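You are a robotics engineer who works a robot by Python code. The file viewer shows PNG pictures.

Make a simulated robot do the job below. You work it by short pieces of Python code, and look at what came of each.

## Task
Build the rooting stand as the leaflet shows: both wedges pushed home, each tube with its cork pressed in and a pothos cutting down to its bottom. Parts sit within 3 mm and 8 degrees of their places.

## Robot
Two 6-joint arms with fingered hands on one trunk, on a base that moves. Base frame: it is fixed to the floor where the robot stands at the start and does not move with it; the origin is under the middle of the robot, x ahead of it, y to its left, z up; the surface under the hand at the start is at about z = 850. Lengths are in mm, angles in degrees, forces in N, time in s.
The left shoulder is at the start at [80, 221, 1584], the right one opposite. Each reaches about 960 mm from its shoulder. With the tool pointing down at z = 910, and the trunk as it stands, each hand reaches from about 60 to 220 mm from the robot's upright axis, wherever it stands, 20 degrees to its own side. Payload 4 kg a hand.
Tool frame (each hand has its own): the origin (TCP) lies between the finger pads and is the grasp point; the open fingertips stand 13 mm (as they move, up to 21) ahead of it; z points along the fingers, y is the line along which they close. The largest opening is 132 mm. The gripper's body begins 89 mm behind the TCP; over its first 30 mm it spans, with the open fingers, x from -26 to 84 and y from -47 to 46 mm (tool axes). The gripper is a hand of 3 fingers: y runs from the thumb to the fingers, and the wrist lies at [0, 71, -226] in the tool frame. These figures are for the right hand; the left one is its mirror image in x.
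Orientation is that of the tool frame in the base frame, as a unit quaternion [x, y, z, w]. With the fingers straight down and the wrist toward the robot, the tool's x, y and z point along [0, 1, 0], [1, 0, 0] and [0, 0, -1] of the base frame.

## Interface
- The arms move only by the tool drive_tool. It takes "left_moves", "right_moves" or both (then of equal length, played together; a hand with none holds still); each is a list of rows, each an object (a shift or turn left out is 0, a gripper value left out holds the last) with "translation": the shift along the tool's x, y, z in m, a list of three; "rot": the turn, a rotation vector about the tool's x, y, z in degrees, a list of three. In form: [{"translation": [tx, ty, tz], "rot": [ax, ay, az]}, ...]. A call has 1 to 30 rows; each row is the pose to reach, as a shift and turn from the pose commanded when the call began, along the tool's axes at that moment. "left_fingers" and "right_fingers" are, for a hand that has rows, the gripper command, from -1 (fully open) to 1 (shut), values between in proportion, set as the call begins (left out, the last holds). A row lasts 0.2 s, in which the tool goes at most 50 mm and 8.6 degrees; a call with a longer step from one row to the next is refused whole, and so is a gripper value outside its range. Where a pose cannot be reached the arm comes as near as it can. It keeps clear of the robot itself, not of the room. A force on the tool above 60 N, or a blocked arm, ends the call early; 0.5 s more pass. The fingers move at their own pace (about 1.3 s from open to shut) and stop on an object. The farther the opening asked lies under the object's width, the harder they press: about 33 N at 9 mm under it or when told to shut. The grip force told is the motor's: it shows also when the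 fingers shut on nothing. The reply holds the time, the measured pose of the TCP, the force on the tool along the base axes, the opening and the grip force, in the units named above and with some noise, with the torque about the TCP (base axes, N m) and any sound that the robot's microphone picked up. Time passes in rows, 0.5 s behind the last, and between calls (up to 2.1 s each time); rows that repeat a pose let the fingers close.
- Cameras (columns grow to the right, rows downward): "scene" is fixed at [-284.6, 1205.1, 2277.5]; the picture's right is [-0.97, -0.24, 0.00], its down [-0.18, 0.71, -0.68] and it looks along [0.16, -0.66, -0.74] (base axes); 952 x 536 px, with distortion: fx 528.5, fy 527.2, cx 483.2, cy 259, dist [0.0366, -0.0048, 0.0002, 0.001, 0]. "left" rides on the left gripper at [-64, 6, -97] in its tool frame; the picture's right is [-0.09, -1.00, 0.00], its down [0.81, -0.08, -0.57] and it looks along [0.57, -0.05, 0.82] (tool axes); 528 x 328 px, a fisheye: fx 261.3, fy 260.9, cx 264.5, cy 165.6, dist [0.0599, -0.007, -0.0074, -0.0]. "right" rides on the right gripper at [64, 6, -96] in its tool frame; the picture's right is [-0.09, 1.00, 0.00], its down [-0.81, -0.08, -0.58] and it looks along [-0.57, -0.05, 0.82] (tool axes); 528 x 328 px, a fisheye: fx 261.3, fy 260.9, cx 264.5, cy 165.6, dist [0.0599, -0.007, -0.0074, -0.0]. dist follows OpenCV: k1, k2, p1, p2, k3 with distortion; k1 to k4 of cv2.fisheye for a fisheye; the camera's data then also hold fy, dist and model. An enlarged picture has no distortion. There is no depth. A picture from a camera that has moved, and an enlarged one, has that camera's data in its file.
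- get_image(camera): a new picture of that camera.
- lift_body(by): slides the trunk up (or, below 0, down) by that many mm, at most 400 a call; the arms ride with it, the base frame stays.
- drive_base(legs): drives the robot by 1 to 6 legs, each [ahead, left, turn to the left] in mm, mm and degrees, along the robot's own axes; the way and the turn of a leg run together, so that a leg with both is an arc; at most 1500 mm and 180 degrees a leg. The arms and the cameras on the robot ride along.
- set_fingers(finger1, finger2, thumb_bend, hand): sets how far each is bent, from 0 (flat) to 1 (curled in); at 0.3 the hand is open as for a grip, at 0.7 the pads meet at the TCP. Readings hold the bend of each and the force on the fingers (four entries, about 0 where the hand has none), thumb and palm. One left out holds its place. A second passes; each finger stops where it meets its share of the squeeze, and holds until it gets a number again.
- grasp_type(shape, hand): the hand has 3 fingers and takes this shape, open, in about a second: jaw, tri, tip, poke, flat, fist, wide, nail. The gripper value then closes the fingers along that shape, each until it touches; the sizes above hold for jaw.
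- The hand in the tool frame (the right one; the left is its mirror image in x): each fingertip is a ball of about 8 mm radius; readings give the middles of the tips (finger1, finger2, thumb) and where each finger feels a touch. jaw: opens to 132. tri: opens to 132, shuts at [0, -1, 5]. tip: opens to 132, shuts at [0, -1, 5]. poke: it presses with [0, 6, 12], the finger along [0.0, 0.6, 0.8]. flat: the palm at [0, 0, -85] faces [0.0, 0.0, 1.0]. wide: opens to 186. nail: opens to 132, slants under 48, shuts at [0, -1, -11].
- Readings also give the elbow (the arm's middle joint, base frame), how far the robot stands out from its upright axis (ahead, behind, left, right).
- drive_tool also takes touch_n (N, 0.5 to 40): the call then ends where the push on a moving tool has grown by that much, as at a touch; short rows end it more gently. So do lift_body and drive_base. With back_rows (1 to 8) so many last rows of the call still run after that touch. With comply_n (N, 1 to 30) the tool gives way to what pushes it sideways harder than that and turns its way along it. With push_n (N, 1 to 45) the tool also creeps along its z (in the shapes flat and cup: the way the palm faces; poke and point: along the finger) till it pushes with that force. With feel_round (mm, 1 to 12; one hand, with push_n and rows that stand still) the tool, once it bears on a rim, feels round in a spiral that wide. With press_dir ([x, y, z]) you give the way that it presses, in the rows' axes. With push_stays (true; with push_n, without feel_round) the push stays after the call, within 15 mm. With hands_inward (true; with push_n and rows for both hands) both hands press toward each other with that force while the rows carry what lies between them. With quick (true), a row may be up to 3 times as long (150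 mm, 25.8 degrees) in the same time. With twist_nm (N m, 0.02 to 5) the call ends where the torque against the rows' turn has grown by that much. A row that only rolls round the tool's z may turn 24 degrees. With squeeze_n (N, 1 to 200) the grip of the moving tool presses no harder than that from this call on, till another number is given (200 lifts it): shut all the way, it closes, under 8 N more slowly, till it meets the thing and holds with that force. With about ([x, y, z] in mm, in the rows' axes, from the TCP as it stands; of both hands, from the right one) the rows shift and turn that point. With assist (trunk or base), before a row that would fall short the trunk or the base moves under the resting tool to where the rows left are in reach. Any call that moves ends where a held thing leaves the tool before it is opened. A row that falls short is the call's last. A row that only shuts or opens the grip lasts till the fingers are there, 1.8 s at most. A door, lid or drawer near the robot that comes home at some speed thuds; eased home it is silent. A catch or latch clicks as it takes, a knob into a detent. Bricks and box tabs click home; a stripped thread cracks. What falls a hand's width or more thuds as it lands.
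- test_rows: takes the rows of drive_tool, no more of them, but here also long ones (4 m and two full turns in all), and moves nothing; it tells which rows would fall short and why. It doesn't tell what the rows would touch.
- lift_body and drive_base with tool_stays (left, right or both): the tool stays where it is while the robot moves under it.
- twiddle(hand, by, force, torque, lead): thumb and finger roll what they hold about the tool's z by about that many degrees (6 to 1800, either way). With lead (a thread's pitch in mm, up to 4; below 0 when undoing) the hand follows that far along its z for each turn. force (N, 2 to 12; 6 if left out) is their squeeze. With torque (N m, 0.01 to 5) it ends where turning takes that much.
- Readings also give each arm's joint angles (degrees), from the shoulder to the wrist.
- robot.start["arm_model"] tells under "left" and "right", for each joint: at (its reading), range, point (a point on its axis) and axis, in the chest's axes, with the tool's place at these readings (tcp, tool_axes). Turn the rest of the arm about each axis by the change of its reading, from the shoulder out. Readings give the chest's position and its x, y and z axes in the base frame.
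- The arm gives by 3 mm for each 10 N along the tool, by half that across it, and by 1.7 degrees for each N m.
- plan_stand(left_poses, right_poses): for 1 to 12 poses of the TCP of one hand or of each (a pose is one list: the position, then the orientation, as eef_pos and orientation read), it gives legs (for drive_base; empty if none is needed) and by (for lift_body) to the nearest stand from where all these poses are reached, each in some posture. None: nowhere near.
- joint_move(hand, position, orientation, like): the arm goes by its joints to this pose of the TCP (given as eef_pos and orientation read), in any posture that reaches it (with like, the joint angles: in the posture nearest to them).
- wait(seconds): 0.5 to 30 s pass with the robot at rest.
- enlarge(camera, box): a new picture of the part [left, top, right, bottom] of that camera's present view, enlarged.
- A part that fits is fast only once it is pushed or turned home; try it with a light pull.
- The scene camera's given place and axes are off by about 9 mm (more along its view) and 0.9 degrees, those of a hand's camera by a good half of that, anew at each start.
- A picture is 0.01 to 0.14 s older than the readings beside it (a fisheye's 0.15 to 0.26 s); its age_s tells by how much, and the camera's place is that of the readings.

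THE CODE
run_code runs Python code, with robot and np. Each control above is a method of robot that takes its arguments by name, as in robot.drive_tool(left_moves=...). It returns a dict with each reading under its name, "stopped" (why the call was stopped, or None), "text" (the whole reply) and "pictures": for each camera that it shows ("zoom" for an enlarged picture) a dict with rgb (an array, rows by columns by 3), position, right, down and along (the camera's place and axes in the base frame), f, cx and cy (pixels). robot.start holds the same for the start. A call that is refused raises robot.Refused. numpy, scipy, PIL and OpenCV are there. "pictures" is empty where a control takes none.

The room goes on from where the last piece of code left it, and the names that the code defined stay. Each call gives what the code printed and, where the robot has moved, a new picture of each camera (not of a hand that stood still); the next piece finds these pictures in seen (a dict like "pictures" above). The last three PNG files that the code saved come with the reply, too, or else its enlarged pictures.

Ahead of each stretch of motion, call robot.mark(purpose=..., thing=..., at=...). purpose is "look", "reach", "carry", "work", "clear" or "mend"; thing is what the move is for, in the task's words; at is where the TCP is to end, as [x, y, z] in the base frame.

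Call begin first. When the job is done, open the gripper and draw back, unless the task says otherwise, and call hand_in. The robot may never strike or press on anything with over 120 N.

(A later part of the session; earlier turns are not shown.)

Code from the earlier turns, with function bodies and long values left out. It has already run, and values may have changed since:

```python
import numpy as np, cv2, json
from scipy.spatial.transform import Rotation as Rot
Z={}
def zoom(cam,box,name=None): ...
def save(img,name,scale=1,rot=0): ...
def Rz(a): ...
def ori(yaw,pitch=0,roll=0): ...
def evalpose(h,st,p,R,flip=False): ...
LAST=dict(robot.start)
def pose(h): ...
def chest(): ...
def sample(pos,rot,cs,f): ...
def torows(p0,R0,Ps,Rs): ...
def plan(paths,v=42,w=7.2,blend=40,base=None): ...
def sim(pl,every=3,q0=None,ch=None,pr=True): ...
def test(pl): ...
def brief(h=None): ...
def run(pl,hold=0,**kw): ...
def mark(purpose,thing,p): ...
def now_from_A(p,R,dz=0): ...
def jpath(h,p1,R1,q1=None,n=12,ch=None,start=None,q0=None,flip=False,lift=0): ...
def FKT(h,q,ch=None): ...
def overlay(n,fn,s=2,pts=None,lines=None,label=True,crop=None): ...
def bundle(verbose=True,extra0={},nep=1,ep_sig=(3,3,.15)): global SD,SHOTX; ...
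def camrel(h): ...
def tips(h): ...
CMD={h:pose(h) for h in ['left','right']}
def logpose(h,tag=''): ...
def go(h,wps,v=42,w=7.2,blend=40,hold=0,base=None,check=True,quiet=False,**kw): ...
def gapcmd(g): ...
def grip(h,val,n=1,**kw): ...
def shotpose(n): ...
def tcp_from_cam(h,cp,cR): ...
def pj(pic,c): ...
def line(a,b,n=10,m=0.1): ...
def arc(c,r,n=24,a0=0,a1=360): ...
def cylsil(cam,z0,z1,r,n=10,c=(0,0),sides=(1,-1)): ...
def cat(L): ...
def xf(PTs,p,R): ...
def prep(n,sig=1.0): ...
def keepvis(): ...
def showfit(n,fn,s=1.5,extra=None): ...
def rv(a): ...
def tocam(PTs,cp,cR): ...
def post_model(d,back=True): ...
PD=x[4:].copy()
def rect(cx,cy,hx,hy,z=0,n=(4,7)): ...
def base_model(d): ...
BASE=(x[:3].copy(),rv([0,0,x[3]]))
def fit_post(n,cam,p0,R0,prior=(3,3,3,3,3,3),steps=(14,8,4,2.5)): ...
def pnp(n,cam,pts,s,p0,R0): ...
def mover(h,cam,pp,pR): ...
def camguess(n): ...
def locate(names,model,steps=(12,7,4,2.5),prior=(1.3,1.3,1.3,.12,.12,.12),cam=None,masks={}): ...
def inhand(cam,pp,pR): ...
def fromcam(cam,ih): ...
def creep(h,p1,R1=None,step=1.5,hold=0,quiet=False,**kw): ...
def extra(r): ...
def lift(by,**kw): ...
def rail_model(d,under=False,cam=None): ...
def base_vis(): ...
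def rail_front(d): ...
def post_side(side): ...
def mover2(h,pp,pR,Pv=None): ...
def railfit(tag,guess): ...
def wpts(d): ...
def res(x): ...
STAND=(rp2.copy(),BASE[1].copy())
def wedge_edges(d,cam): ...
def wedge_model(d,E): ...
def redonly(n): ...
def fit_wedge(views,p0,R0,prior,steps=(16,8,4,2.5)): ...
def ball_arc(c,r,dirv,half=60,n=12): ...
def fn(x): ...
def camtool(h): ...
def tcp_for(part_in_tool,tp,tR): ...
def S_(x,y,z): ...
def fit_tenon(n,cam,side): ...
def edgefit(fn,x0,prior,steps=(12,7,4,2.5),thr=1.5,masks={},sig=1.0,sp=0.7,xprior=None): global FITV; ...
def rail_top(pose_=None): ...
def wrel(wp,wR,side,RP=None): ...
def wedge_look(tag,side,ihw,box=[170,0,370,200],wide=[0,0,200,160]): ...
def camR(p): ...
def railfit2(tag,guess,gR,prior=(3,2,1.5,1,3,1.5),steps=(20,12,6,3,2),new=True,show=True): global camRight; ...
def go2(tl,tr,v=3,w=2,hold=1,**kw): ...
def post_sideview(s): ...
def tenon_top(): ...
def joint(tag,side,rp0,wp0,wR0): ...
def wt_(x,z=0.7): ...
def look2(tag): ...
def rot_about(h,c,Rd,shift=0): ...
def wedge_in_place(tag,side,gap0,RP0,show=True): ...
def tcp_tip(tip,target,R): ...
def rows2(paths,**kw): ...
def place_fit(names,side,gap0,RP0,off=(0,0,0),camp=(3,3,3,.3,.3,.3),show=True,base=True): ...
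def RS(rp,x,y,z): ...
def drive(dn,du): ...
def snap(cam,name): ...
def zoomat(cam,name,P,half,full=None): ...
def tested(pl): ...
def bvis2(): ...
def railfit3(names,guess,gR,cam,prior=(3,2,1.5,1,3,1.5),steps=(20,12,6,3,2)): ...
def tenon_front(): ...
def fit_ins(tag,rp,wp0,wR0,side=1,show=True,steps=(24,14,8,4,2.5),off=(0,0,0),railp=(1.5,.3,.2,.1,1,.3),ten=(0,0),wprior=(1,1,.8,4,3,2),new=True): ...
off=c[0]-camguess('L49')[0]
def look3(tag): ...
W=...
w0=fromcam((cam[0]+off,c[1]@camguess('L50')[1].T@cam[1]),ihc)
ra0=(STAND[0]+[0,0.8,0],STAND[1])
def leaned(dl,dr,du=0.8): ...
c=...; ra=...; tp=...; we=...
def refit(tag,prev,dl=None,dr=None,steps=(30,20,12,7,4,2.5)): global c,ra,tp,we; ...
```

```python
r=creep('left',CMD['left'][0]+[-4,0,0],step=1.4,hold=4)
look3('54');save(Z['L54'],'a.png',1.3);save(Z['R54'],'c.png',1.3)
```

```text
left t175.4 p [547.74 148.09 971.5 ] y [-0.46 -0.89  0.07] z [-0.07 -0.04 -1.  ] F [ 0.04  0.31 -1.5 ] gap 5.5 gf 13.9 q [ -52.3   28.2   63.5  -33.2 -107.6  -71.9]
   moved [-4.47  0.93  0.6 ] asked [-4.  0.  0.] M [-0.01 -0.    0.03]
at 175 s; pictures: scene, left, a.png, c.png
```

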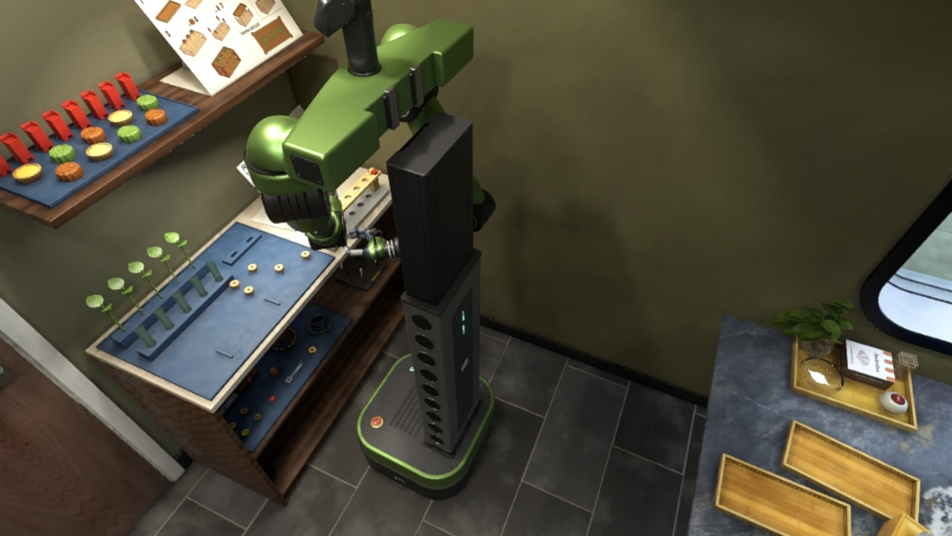

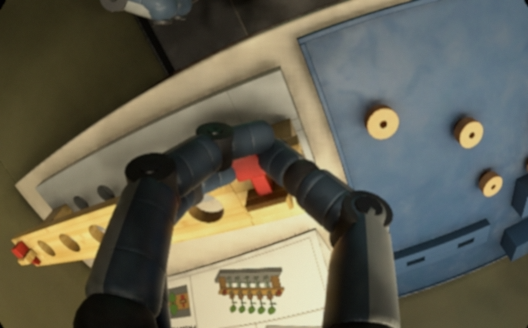

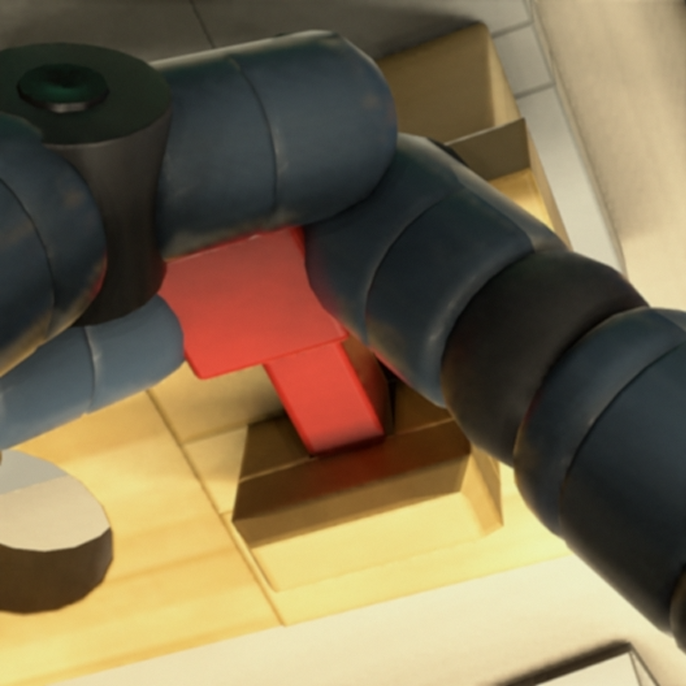

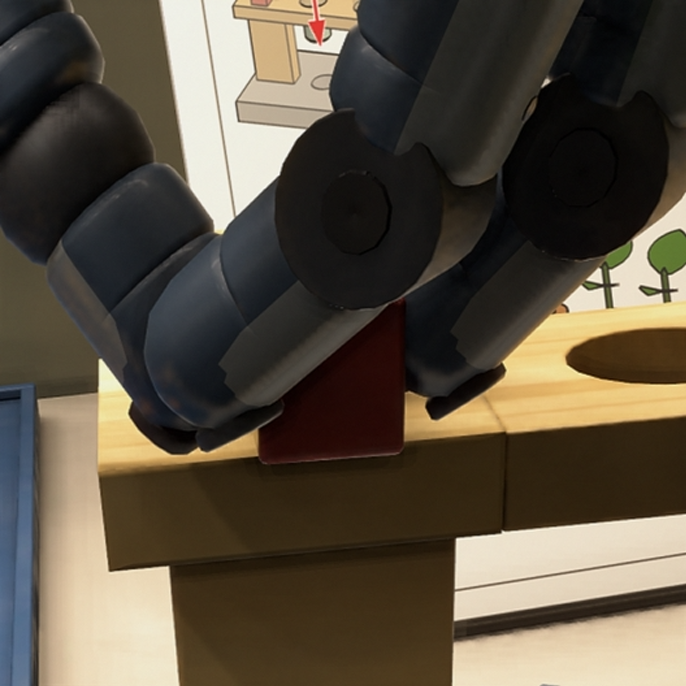

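```python
refit('54','53',-0.3,-0.5,steps=(20,12,7,4,2.5))
```

```text
n=510/972 in=422 med=0.25 cam [-1.38 -0.64 -1.09 -0.16  0.3  -0.05] rail [ 0.67  0.07 -0.34 -0.19 -0.   -0.08] ten [-2.47 -1.26 -1.31] camR [-1.02 -0.86 -0.31] sd [0.25 0.15 0.3  0.25 0.2  0.18]
head [-28.53   1.75   2.81] tip [3.02 1.76 1.08] gap head-tenon 16.5 [0.01 3.13 1.26]
rail ends [ 0.59  1.27 -0.55] [-0.04  1.27  0.52] [-0.19 -0.25 -0.11] wedge z 952.7053120586751
at 175 s; pictures: a.png, c.png
```

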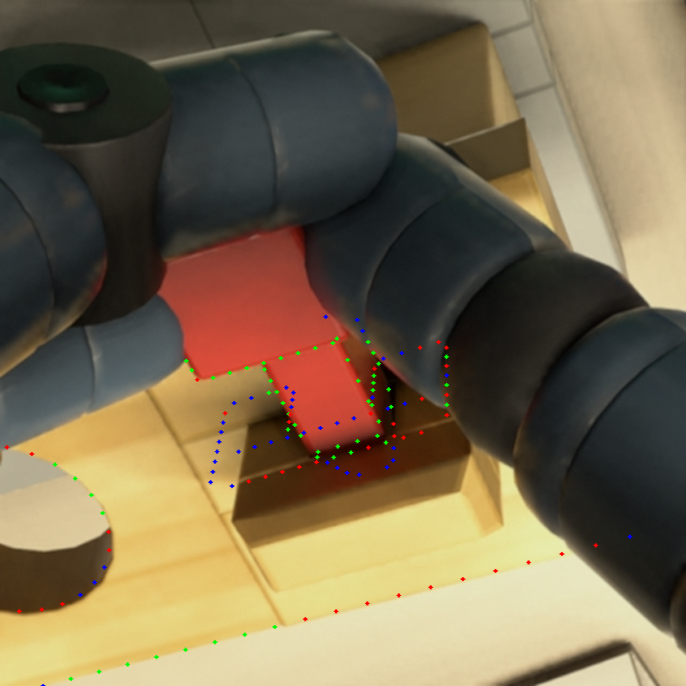

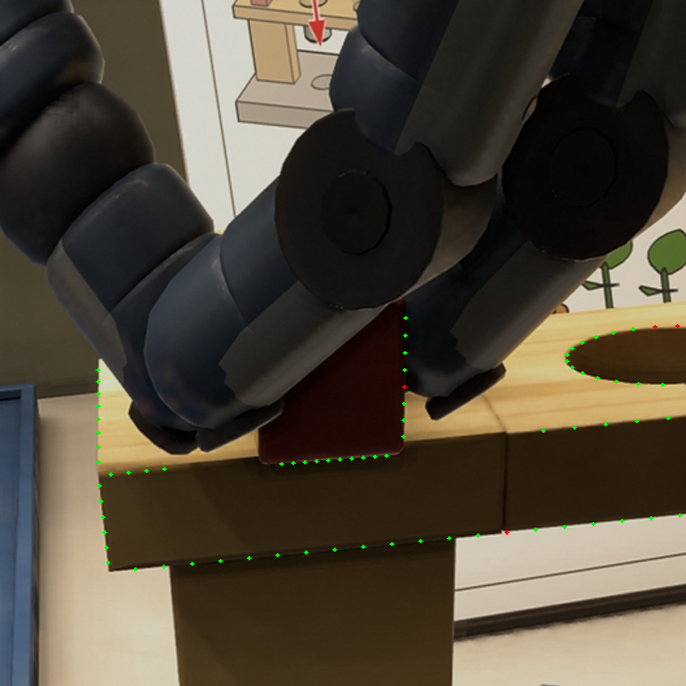

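```python
p0,R0=CMD['left'];W=[(p0+np.array(d),R0) for d in [(0.3,-.2,-.9),(2,-.2,-.9),(4,-.2,-.9),(6,-.2,-.9),(7.5,-.2,-.9)]]
mark('work','left wedge: into the eye',W[-1][0])
r=rows2({'left':W+[W[-1]]*2},touch_n=3);brief('left')
look3('55');save(Z['L55'],'a.png',1.3);save(Z['R55'],'c.png',1.3)
```

```text
left t177.0 p [555.05 148.74 970.9 ] y [-0.46 -0.89  0.07] z [-0.07 -0.04 -1.  ] F [ 0.02 -0.61 -0.2 ] gap 5.5 gf 13.6 q [ -51.6   29.2   61.7  -33.2 -106.7  -72. ]
at 177 s; pictures: scene, left, a.png, c.png
```

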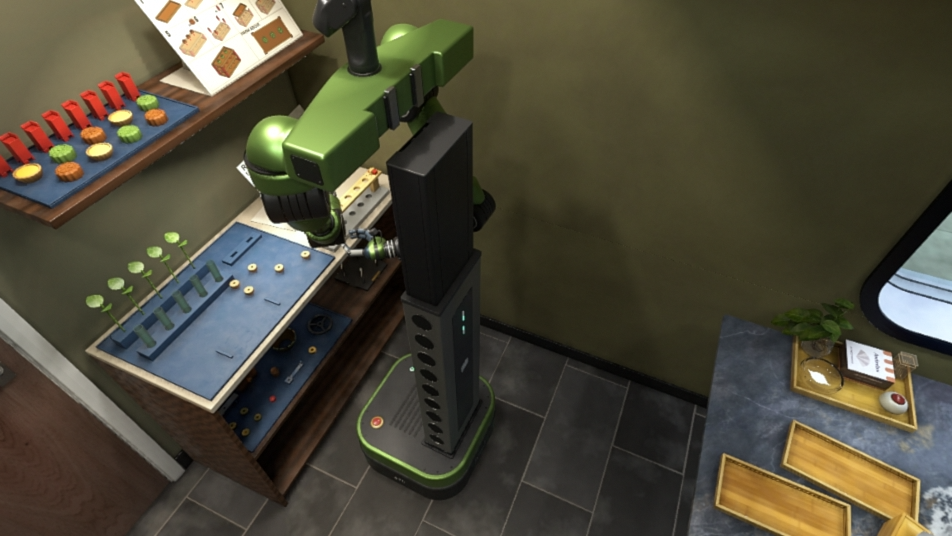

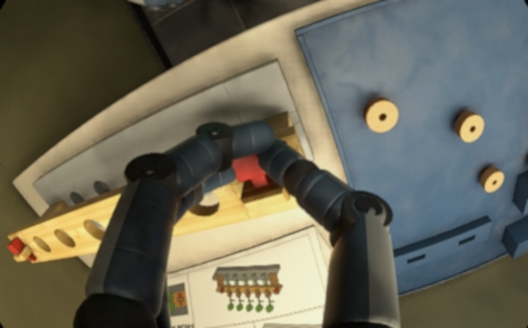

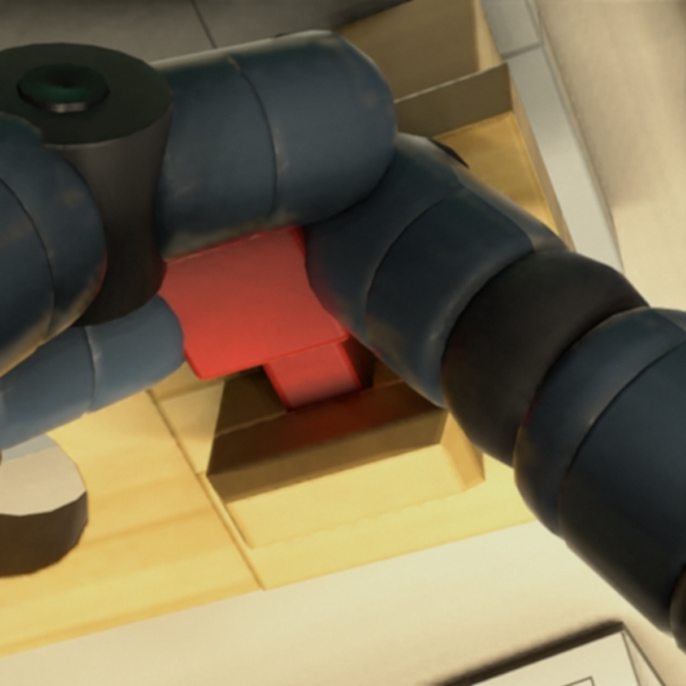

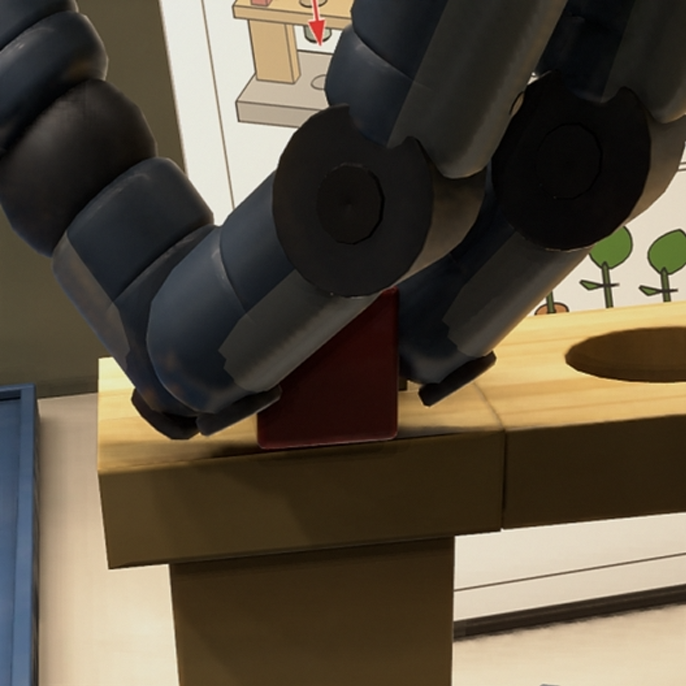

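```python
Rs2=ori(0.6,50,-5.5)
tg2=tcp_tip((-0.5,-30,4),RS(ra0,-28.4,160.4,11.4),Rs2);pre=tg2-Rs2[:,2]*24+[0,0,2]
p0,R0=CMD['left']
print('true-ish',tcp_from_cam('left',camguess('L55')[0]+off+[-1,-.6,-1],camguess('L55')[1])[0],p0,pose('left')[0])
WL=[(p0+[-1,2,30],R0@rv([-3,0,0]) if False else ori(-112,0,8),14),(np.array([578,165,1005.]),ori(-60,12,27),60),(pre+[0,4,12],ori(-10,42,8),25),(pre,Rs2)]
pl=plan({'left':WL},base=CMD);q=sim(pl,2);print(tested(pl));print(evalpose('left',(113,309,0,chest()[0][2]),tg2,Rs2))
```

```text
true-ish [556.56 149.38 968.93] [555.91 149.81 970.57] [555.05 148.74 970.9 ]
l 0 [556 151 981] q [ -51   29   64  -32 -108  -71] m7 e0.0 dq2 el [ 322  367 1234] wr [ 540  102 1212]
l 2 [ 558  154 1001] q [ -48   26   71  -25 -113  -64] m2 e0.0 dq5 el [ 323  383 1227] wr [ 554  128 1236]
l 4 [ 564  157 1002] q [ -44   26   73  -17 -116  -53] m0 e0.0 dq5 el [ 328  394 1224] wr [ 574  153 1238]
l 6 [ 570  160 1003] q [ -41   24   75   -8 -117  -41] m-2 e0.0 dq5 el [ 330  407 1220] wr [ 589  181 1238]
l 8 [ 575  163 1004] q [ -38   23   77    2 -118  -29] m-2 e0.0 dq6 el [ 329  421 1215] wr [ 600  209 1235]
l 10 [ 579  165 1003] q [ -35   22   76   13 -117  -18] m-2 e0.0 dq5 el [ 332  431 1213] wr [ 615  235 1226]
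l 12 [582 166 999] q [ -32   22   73   24 -117   -8] m-1 e0.0 dq5 el [ 339  439 1213] wr [ 633  259 1211]
l 14 [584 167 996] q [ -28   22   70   35 -114    1] m0 e0.0 dq5 el [ 343  448 1213] wr [ 646  285 1191]
l 16 [586 168 992] q [ -25   22   67   46 -111    9] m3 e0.0 dq5 el [ 345  457 1211] wr [ 653  311 1168]
l 18 [587 165 982] q [ -23   26   54   54 -110    6] m4 e0.0 dq6 el [ 368  456 1224] wr [ 674  330 1127]
l 19 [587 164 980] q [ -22   27   51   55 -110    5] m4 e0.0 dq3 el [ 374  455 1228] wr [ 677  332 1120]
left rows 20 min margin -2.6 max step 6.7
left hand would fall short: row 5, 6, 7, 8, 9, 10, 11, 12, 13, 14, 15, 16, 17, 18, 19, 20 (row 5: joint 5 at its end (1 is at the shoulder); short by 3.0 mm and 6.0 degrees; another posture of the arm reaches the last pose; with assist the robot looks for a place from which the rows are in reach)
left fingertips at the last pose, as now bent (base frame): [[604.0, 35.0, 989.0], [621.0, 44.0, 968.0], [596.0, 44.0, 980.0]]
False
m   8 D 687 q[ -24   27   47   55 -107    3] el[ 376  445 1230] wr[ 667  314 1102]
at 177 s; pictures: scene
```

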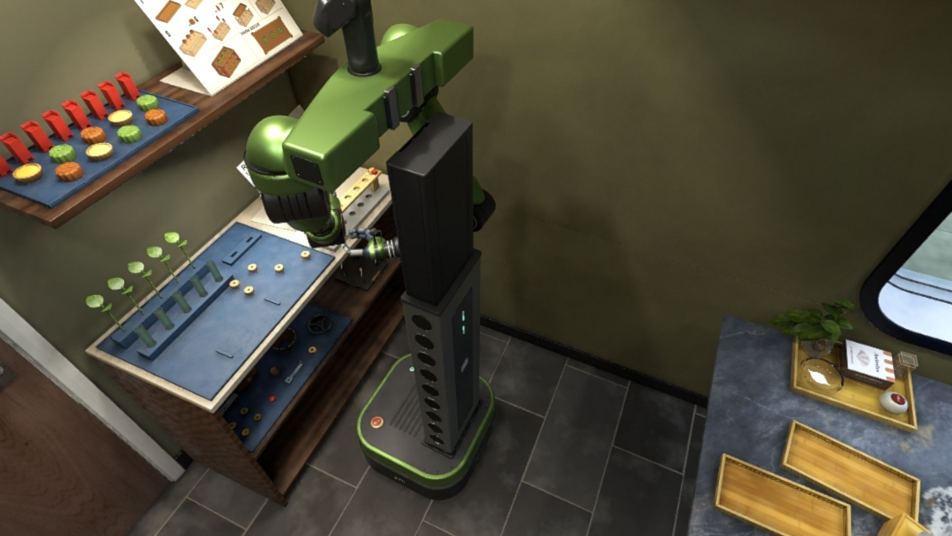

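```python
def boxdist(P,lo,hi): return np.linalg.norm(np.maximum(0,np.maximum(np.array(lo)-P,P-np.array(hi))),axis=-1)
STB=[((-25,-186.7,-11.7),(25,186.7,0)),((-31,147,0),(20,174,19)),((-20,-174,0),(20,-147,19))]
def tipclear(pl,h,gap,boxes=STB):
    y=gap/2+8.6;tp_=np.array([[-12,y,7],[12,y,7],[0,-y,6],[-12,y+18,-12],[12,y+18,-12],[0,-y-18,-14]])
    out=[]
    for p,R in zip(pl[h][2],pl[h][3]):
        P=(tp_@R.T+p-STAND[0])@STAND[1];out.append(min(boxdist(P,*b).min() for b in boxes)-9.5)
    return np.round(out).astype(int)
WL=[(p0+[-1,2,30],ori(-112,0,10),14),(np.array([582,172,1010.]),ori(-62,14,37),60),(pre+[0,5,14],ori(-10,44,12),25),(pre,Rs2)]
pl=plan({'left':WL},base=CMD);q=sim(pl,3);ok=tested(pl);print(ok,tipclear(pl,'left',74))
```

```text
l 0 [556 150 979] q [ -51   29   64  -32 -107  -72] m7 e0.0 dq2 el [ 322  368 1234] wr [ 541  103 1211]
l 3 [ 561  156 1003] q [ -45   25   75  -20 -113  -61] m2 e0.0 dq4 el [ 322  397 1220] wr [ 565  154 1239]
l 6 [ 570  163 1006] q [ -39   21   79   -6 -114  -46] m1 e0.0 dq5 el [ 321  422 1210] wr [ 586  205 1238]
l 9 [ 579  170 1008] q [ -34   18   83    9 -112  -30] m2 e0.0 dq5 el [ 312  447 1200] wr [ 596  254 1229]
l 12 [ 584  171 1005] q [ -30   18   80   23 -112  -14] m3 e0.0 dq5 el [ 317  457 1200] wr [ 614  284 1210]
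l 15 [585 170 998] q [ -27   18   75   38 -110    1] m4 e0.0 dq4 el [ 325  463 1201] wr [ 632  308 1185]
l 18 [587 167 987] q [ -23   22   63   52 -109    9] m5 e0.0 dq8 el [ 348  463 1212] wr [ 658  330 1143]
l 20 [587 164 980] q [ -22   27   51   55 -110    5] m4 e0.0 dq3 el [ 374  455 1228] wr [ 677  332 1120]
left rows 21 min margin 1.2 max step 8.1
True [18 28 31 33 34 33 33 32 31 30 28 26 23 20 16 13 11  9  7  6  6]
at 177 s; pictures: scene
```

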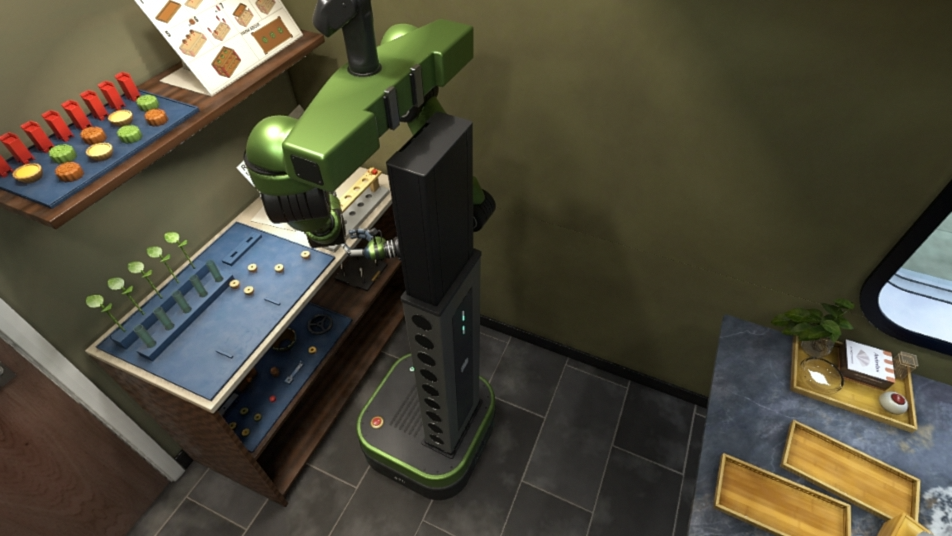

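```python
mark('reach','left wedge (to squeeze it home)',pre)
r=grip('left',gapcmd(28),n=1)
if LAST['left_finger_gap']>22:
    r=go('left',WL,hold=3,fingers=gapcmd(74))
    Z['L56']=zoom('left',[200,70,330,200]);Z['L56w']=zoom('left',[130,0,400,270])
    Z['R56']=zoom('right',[245,10,335,100])
    save(Z['L56'],'a.png',1.2);save(Z['L56w'],'b.png',1.2);save(Z['R56'],'c.png',1.2)
```

```text
left t178.3 p [555.05 148.74 971.  ] y [-0.46 -0.89  0.07] z [-0.07 -0.04 -1.  ] F [-0.33 -0.88 -0.5 ] gap 28.0 gf 0.1 q [ -51.6   29.2   61.8  -33.2 -106.7  -72. ]
   tips [[-12.3, 20.5, 5.1], [12.2, 23.2, 4.3], [0.1, -23.8, 4.2]] ff [0.0, 0.0, 0.1, 0.0, 0.1, 0.0] []
left t183.9 p [585.72 162.58 981.  ] y [ 1.   -0.06 -0.06] z [-0.09 -0.77 -0.64] F [-0.08 -0.12 -0.6 ] gap 73.3 gf 0.0 q [ -22.6   25.3   54.1   56.2 -110.6    6.5]
   read-cmd [-1.09 -1.63  1.33] [-0.39  0.05  0.25] camrel [-63.57   5.03 -97.45]
at 184 s; pictures: scene, left, a.png, b.png, c.png
```

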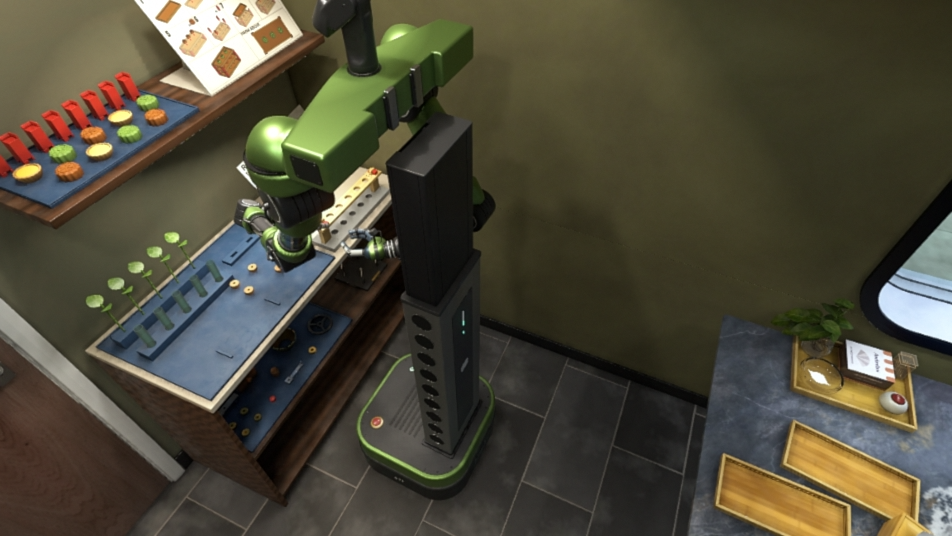

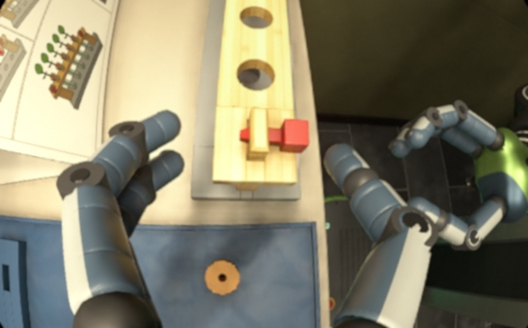

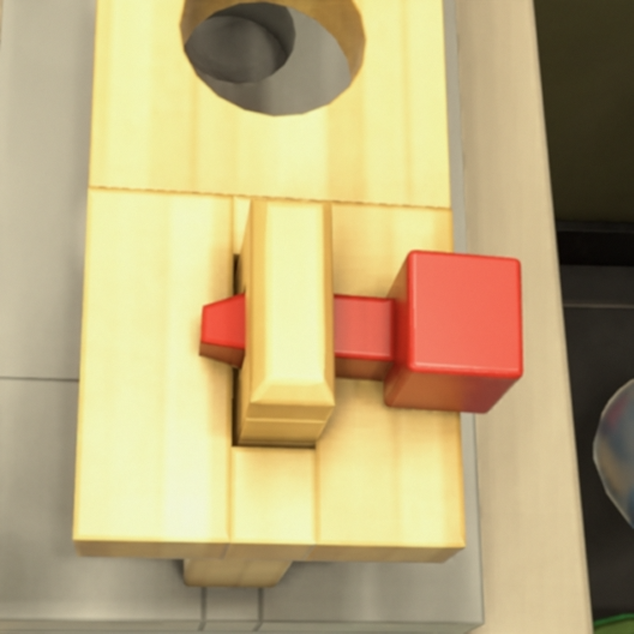

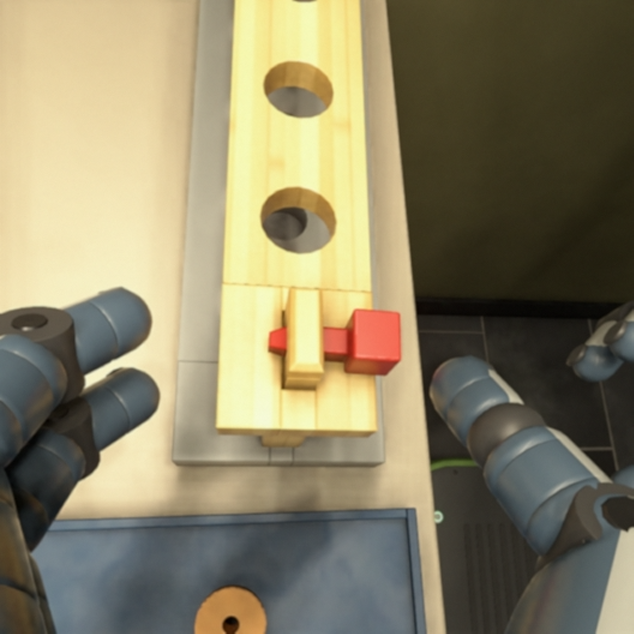

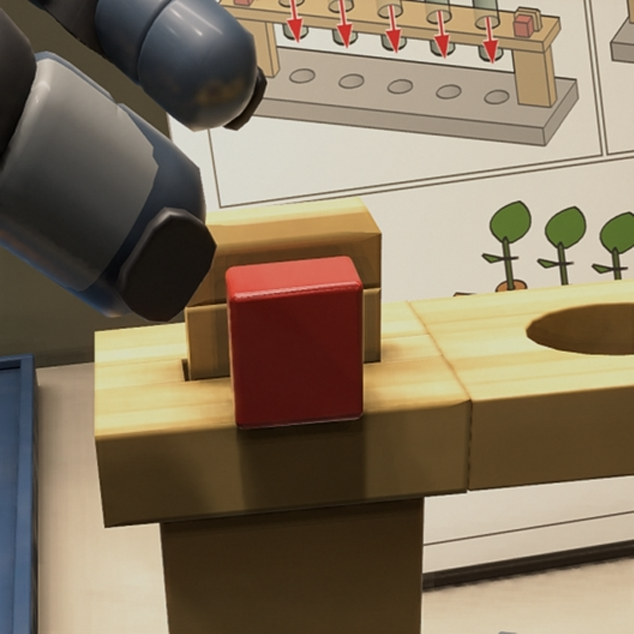

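```python
rp=(STAND[0]+[0,1.2,0],STAND[1])
c,ra=place_fit(['L56','L56w'],1,9.3,rp,off=(1,3,0),base=True,show=True)
Pv,Rv=tcp_from_cam('left',*c);print('true tcp',Pv,'read',pose('left')[0],'cmd',CMD['left'][0])
tgt2=tcp_tip((-0.5,-30,4),RS(ra,-28.6,160.0,10.8),Rv)
for nm,t in [('thumb',(-.5,-30,4)),('f2',(12,31,6)),('f1',(-12,12,5.5)),('thumb open',(-.5,-45,4)),('f2 open',(12,45,6))]: print(nm,ra[1].T@(tgt2+Rv@np.array(t)-RS(ra,0,160.4,0)))
print(tgt2-Pv)
```

```text
n=522/1374 in=464 med=0.25 cam [-0.33  0.17  0.01 -0.11  0.08  0.05] gap 10.38 [-0.65 -0.13 -1.89  0.42 -0.58  0.48]
true tcp [587.37 165.35 978.79] read [585.72 162.58 981.  ] cmd [586.81 164.21 979.67]
thumb [-28.6  -0.4  10.8]
f2 [31.85  1.86 -4.1 ]
f1 [ 13.16 -11.71  15.99]
thumb open [-43.53   0.62  11.78]
f2 open [45.79  0.91 -5.02]
[ -2.57 -19.57 -17.2 ]
at 184 s; pictures: a.png, b.png
```

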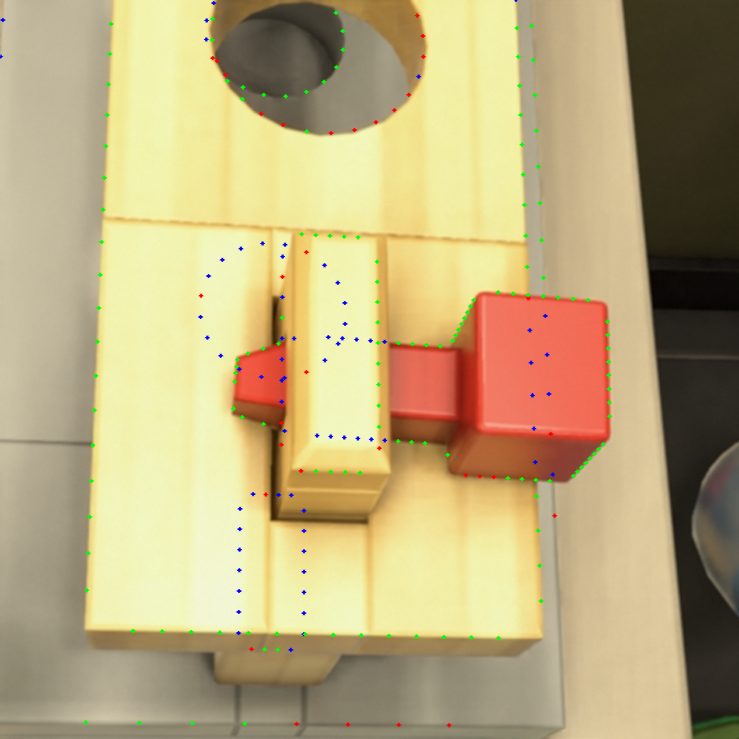

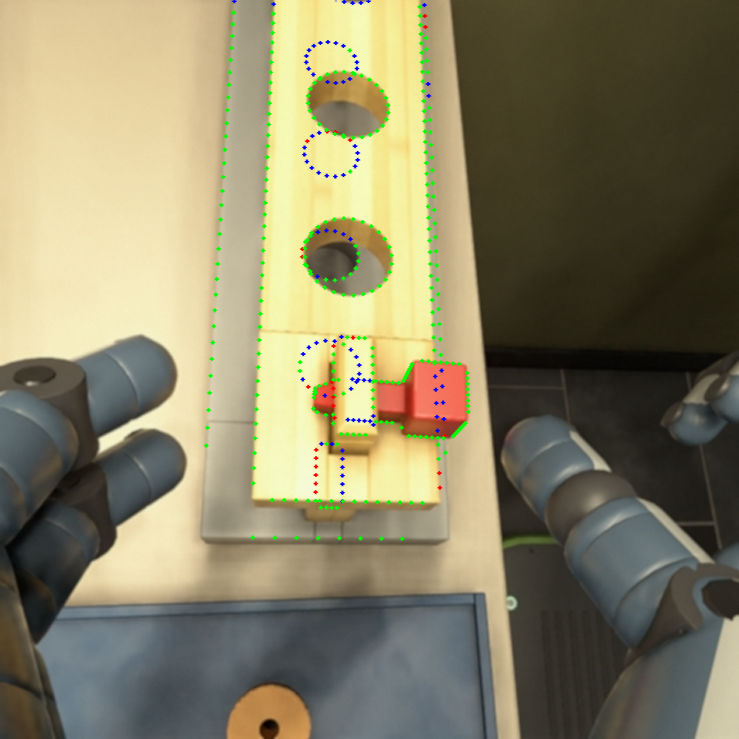

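```python
r=go('left',[(CMD['left'][0]+(tgt2-Pv)+[0.5,0.8,0],CMD['left'][1])],v=8,hold=2)
Z['L57']=zoom('left',[200,90,330,220]);Z['L57w']=zoom('left',[130,0,400,270]);Z['R57']=zoom('right',[245,10,335,100])
c,ra=place_fit(['L57','L57w'],1,10.2,rp,off=(1,3,0),base=True,show=False)
Pv,Rv=tcp_from_cam('left',*c)
for nm,t in zip(['f1','f2','th'],LAST['left_fingertips']): print(nm,ra[1].T@(Pv+Rv@np.array(t)-RS(ra,0,160.4,0)))
save(Z['L57w'],'b.png',1.1);save(Z['R57'],'c.png',1.1)
```

```text
left t185.3 p [584.34 144.65 964.5 ] y [ 1.   -0.06 -0.06] z [-0.09 -0.77 -0.64] F [ 0.29  0.57 -0.8 ] gap 73.3 gf 0.1 q [ -24.6   27.9   47.    55.8 -106.5    3.7]
   read-cmd [-0.4  -0.79  2.03] [-0.39  0.05  0.25] camrel [-63.41   4.56 -96.33]
n=490/1374 in=423 med=0.27 cam [-0.36  0.62  0.42 -0.32  0.57  0.34] gap 10.36 [ 0.35  0.02 -1.9   0.51 -0.5   0.61]
f1 [ 46.28 -12.71  13.97]
f2 [45.5   2.65 -4.46]
th [-43.9    1.11  11.59]
at 185 s; pictures: scene, left, b.png, c.png
```

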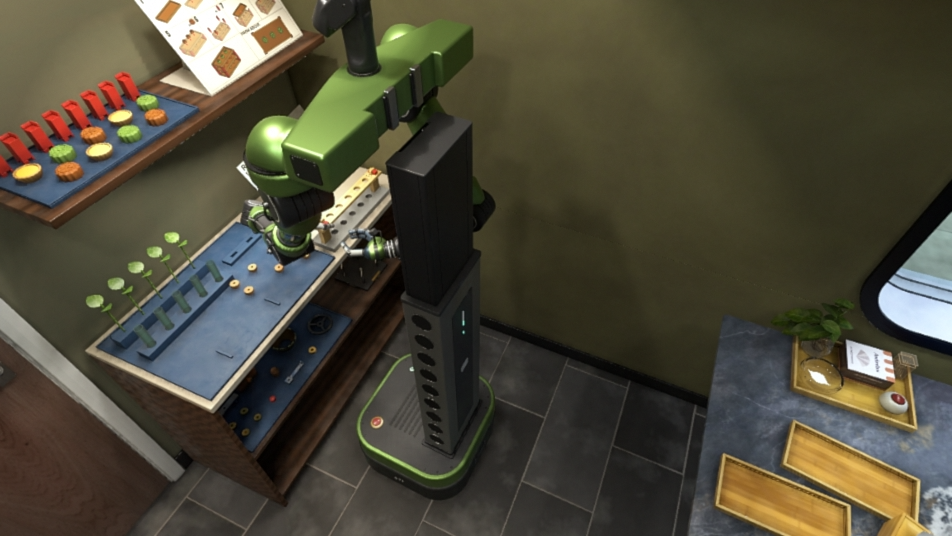

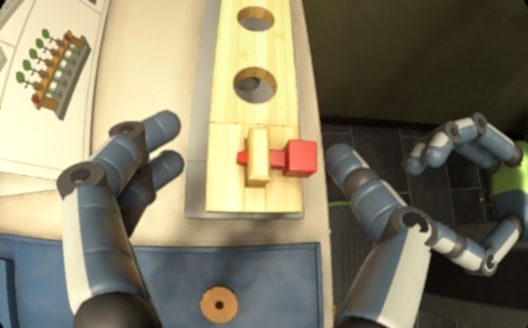

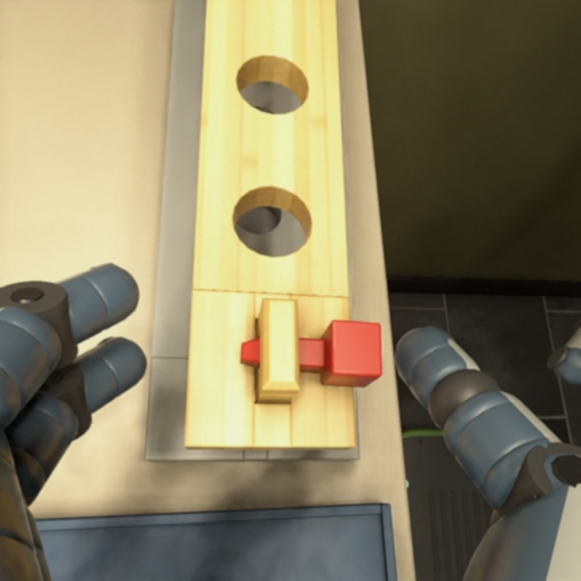

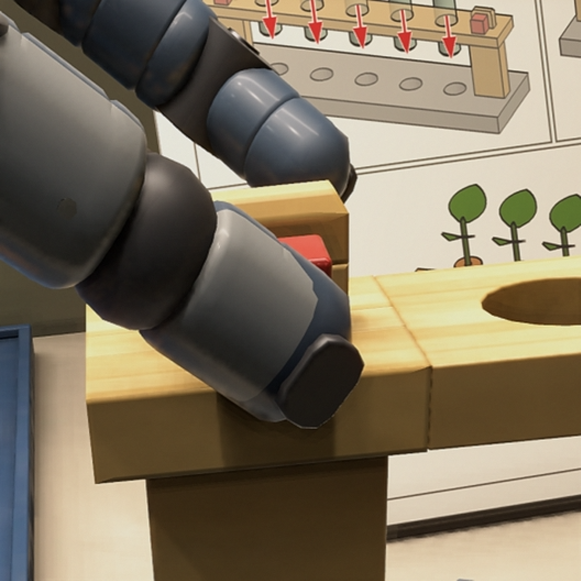

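```python
mark('work','left wedge: push home',pose('left')[0])
r=grip('left',1,n=6,squeeze_n=22)
Z['L58']=zoom('left',[215,115,305,205]);Z['L58w']=zoom('left',[130,0,400,270]);Z['R58']=zoom('right',[245,10,335,100])
save(Z['L58'],'a.png',1.3);save(Z['R58'],'c.png',1.1)
```

```text
left t188.4 p [584.63 144.2  964.2 ] y [ 1.   -0.06 -0.06] z [-0.09 -0.77 -0.64] F [ 0.59 -0.9  -0.3 ] gap 30.1 gf 21.7 q [ -24.6   27.9   47.    55.8 -106.3    3.7]
   tips [[-12.4, 10.0, 5.1], [12.5, 29.1, 4.6], [-0.1, -25.2, 3.1]] ff [10.2, 10.1, 0.1, 0.1, 19.9, 0.0] [('left_touch', [[-12.2, 3.8, 6.3], [10.5, 24.4, 3.9], [0.2, -21.0, 3.2]])]
at 189 s; pictures: scene, left, a.png, c.png
```

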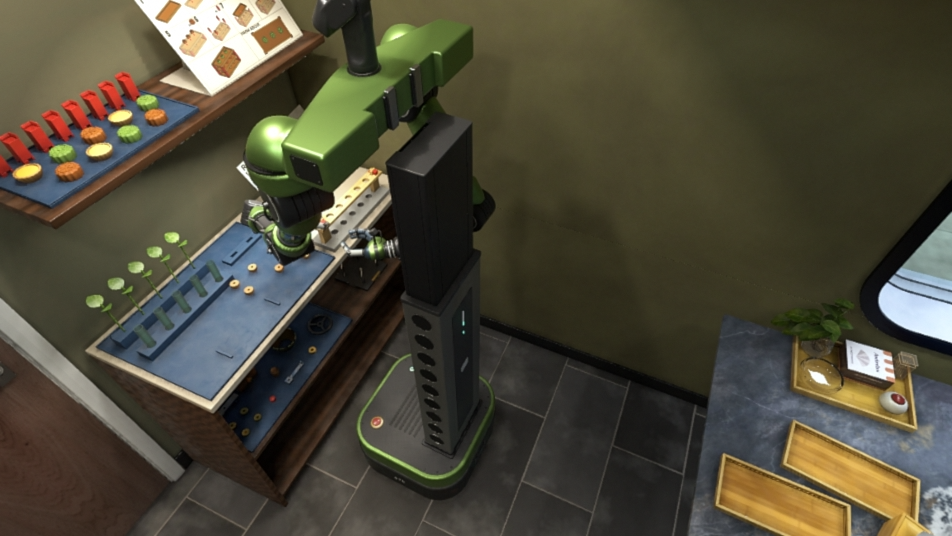

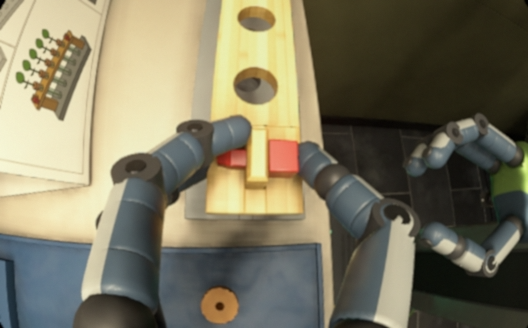

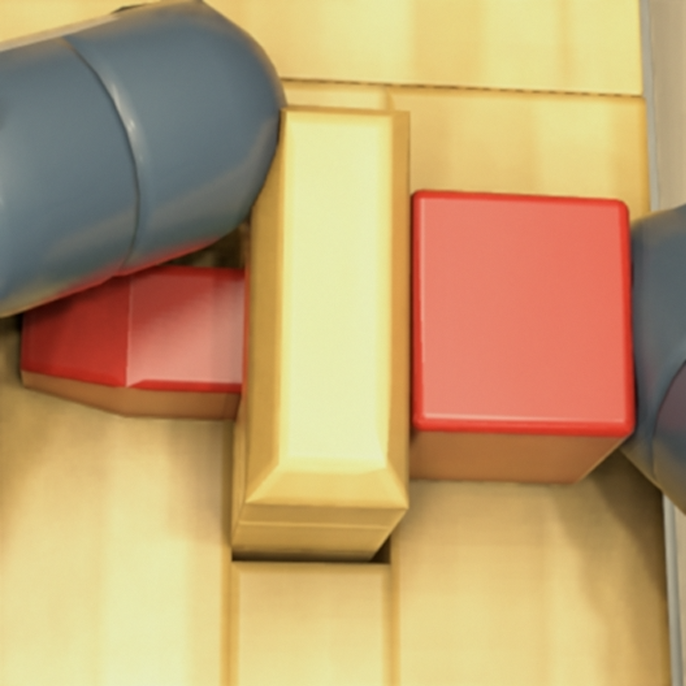

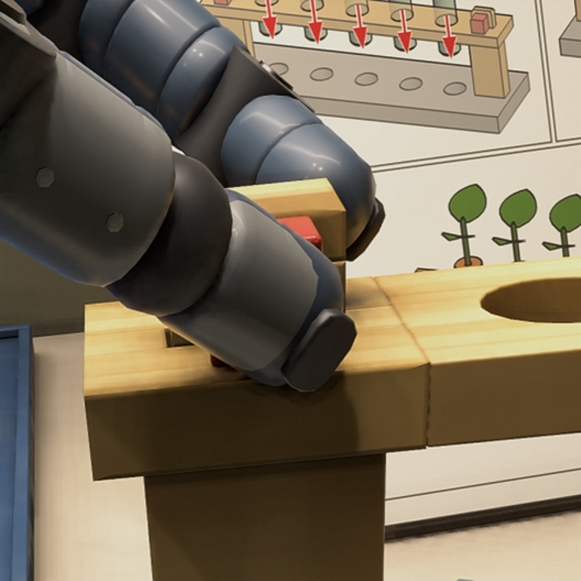

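```python
Z['L58f']=zoom('left',[80,70,440,328]);p=Z['L58f'];t,Rm=camtool('left')
# rectify on the tool planes x=0 (thumb) and x=-12 (finger 1)
cam=camguess('L58f');Pv,Rv=tcp_from_cam('left',*cam)
def rectify(n,x0,yr=(-70,70),zr=(-70,20),s=6,h='left'):
    cam=camguess(n);Pv,Rv=tcp_from_cam(h,*cam)
    yy,zz=np.meshgrid(np.arange(yr[0],yr[1],1/s),np.arange(zr[0],zr[1],1/s));P=np.stack([0*yy+x0,yy,zz],-1).reshape(-1,3)@Rv.T+Pv
    uv=pj(Z[n],(P-cam[0])@cam[1]).reshape(yy.shape+(2,)).astype(np.float32)
    im=cv2.remap(Z[n]['rgb'],uv[...,0],uv[...,1],cv2.INTER_LINEAR).copy()
    for y in range(yr[0],yr[1],10): cv2.line(im,(int((y-yr[0])*s),0),(int((y-yr[0])*s),im.shape[0]),(255,255,0),1);cv2.putText(im,str(y),(int((y-yr[0])*s)+2,12),0,.4,(255,255,255))
    for z in range(zr[0],zr[1],10): cv2.line(im,(0,int((z-zr[0])*s)),(im.shape[1],int((z-zr[0])*s)),(255,255,0),1);cv2.putText(im,str(z),(2,int((z-zr[0])*s)+12),0,.4,(255,255,255))
    return im
save(rectify('L58f',0),'a.png');save(rectify('L58f',-12),'b.png')
Z['L58r']=zoom('left',[390,100,528,290]);save(Z['L58r'],'c.png',1.3)
print(LAST['left_fingertips'])
```

```text
[[-12.4, 10.0, 5.1], [12.5, 29.1, 4.6], [-0.1, -25.2, 3.1]]
at 189 s; pictures: a.png, b.png, c.png
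```

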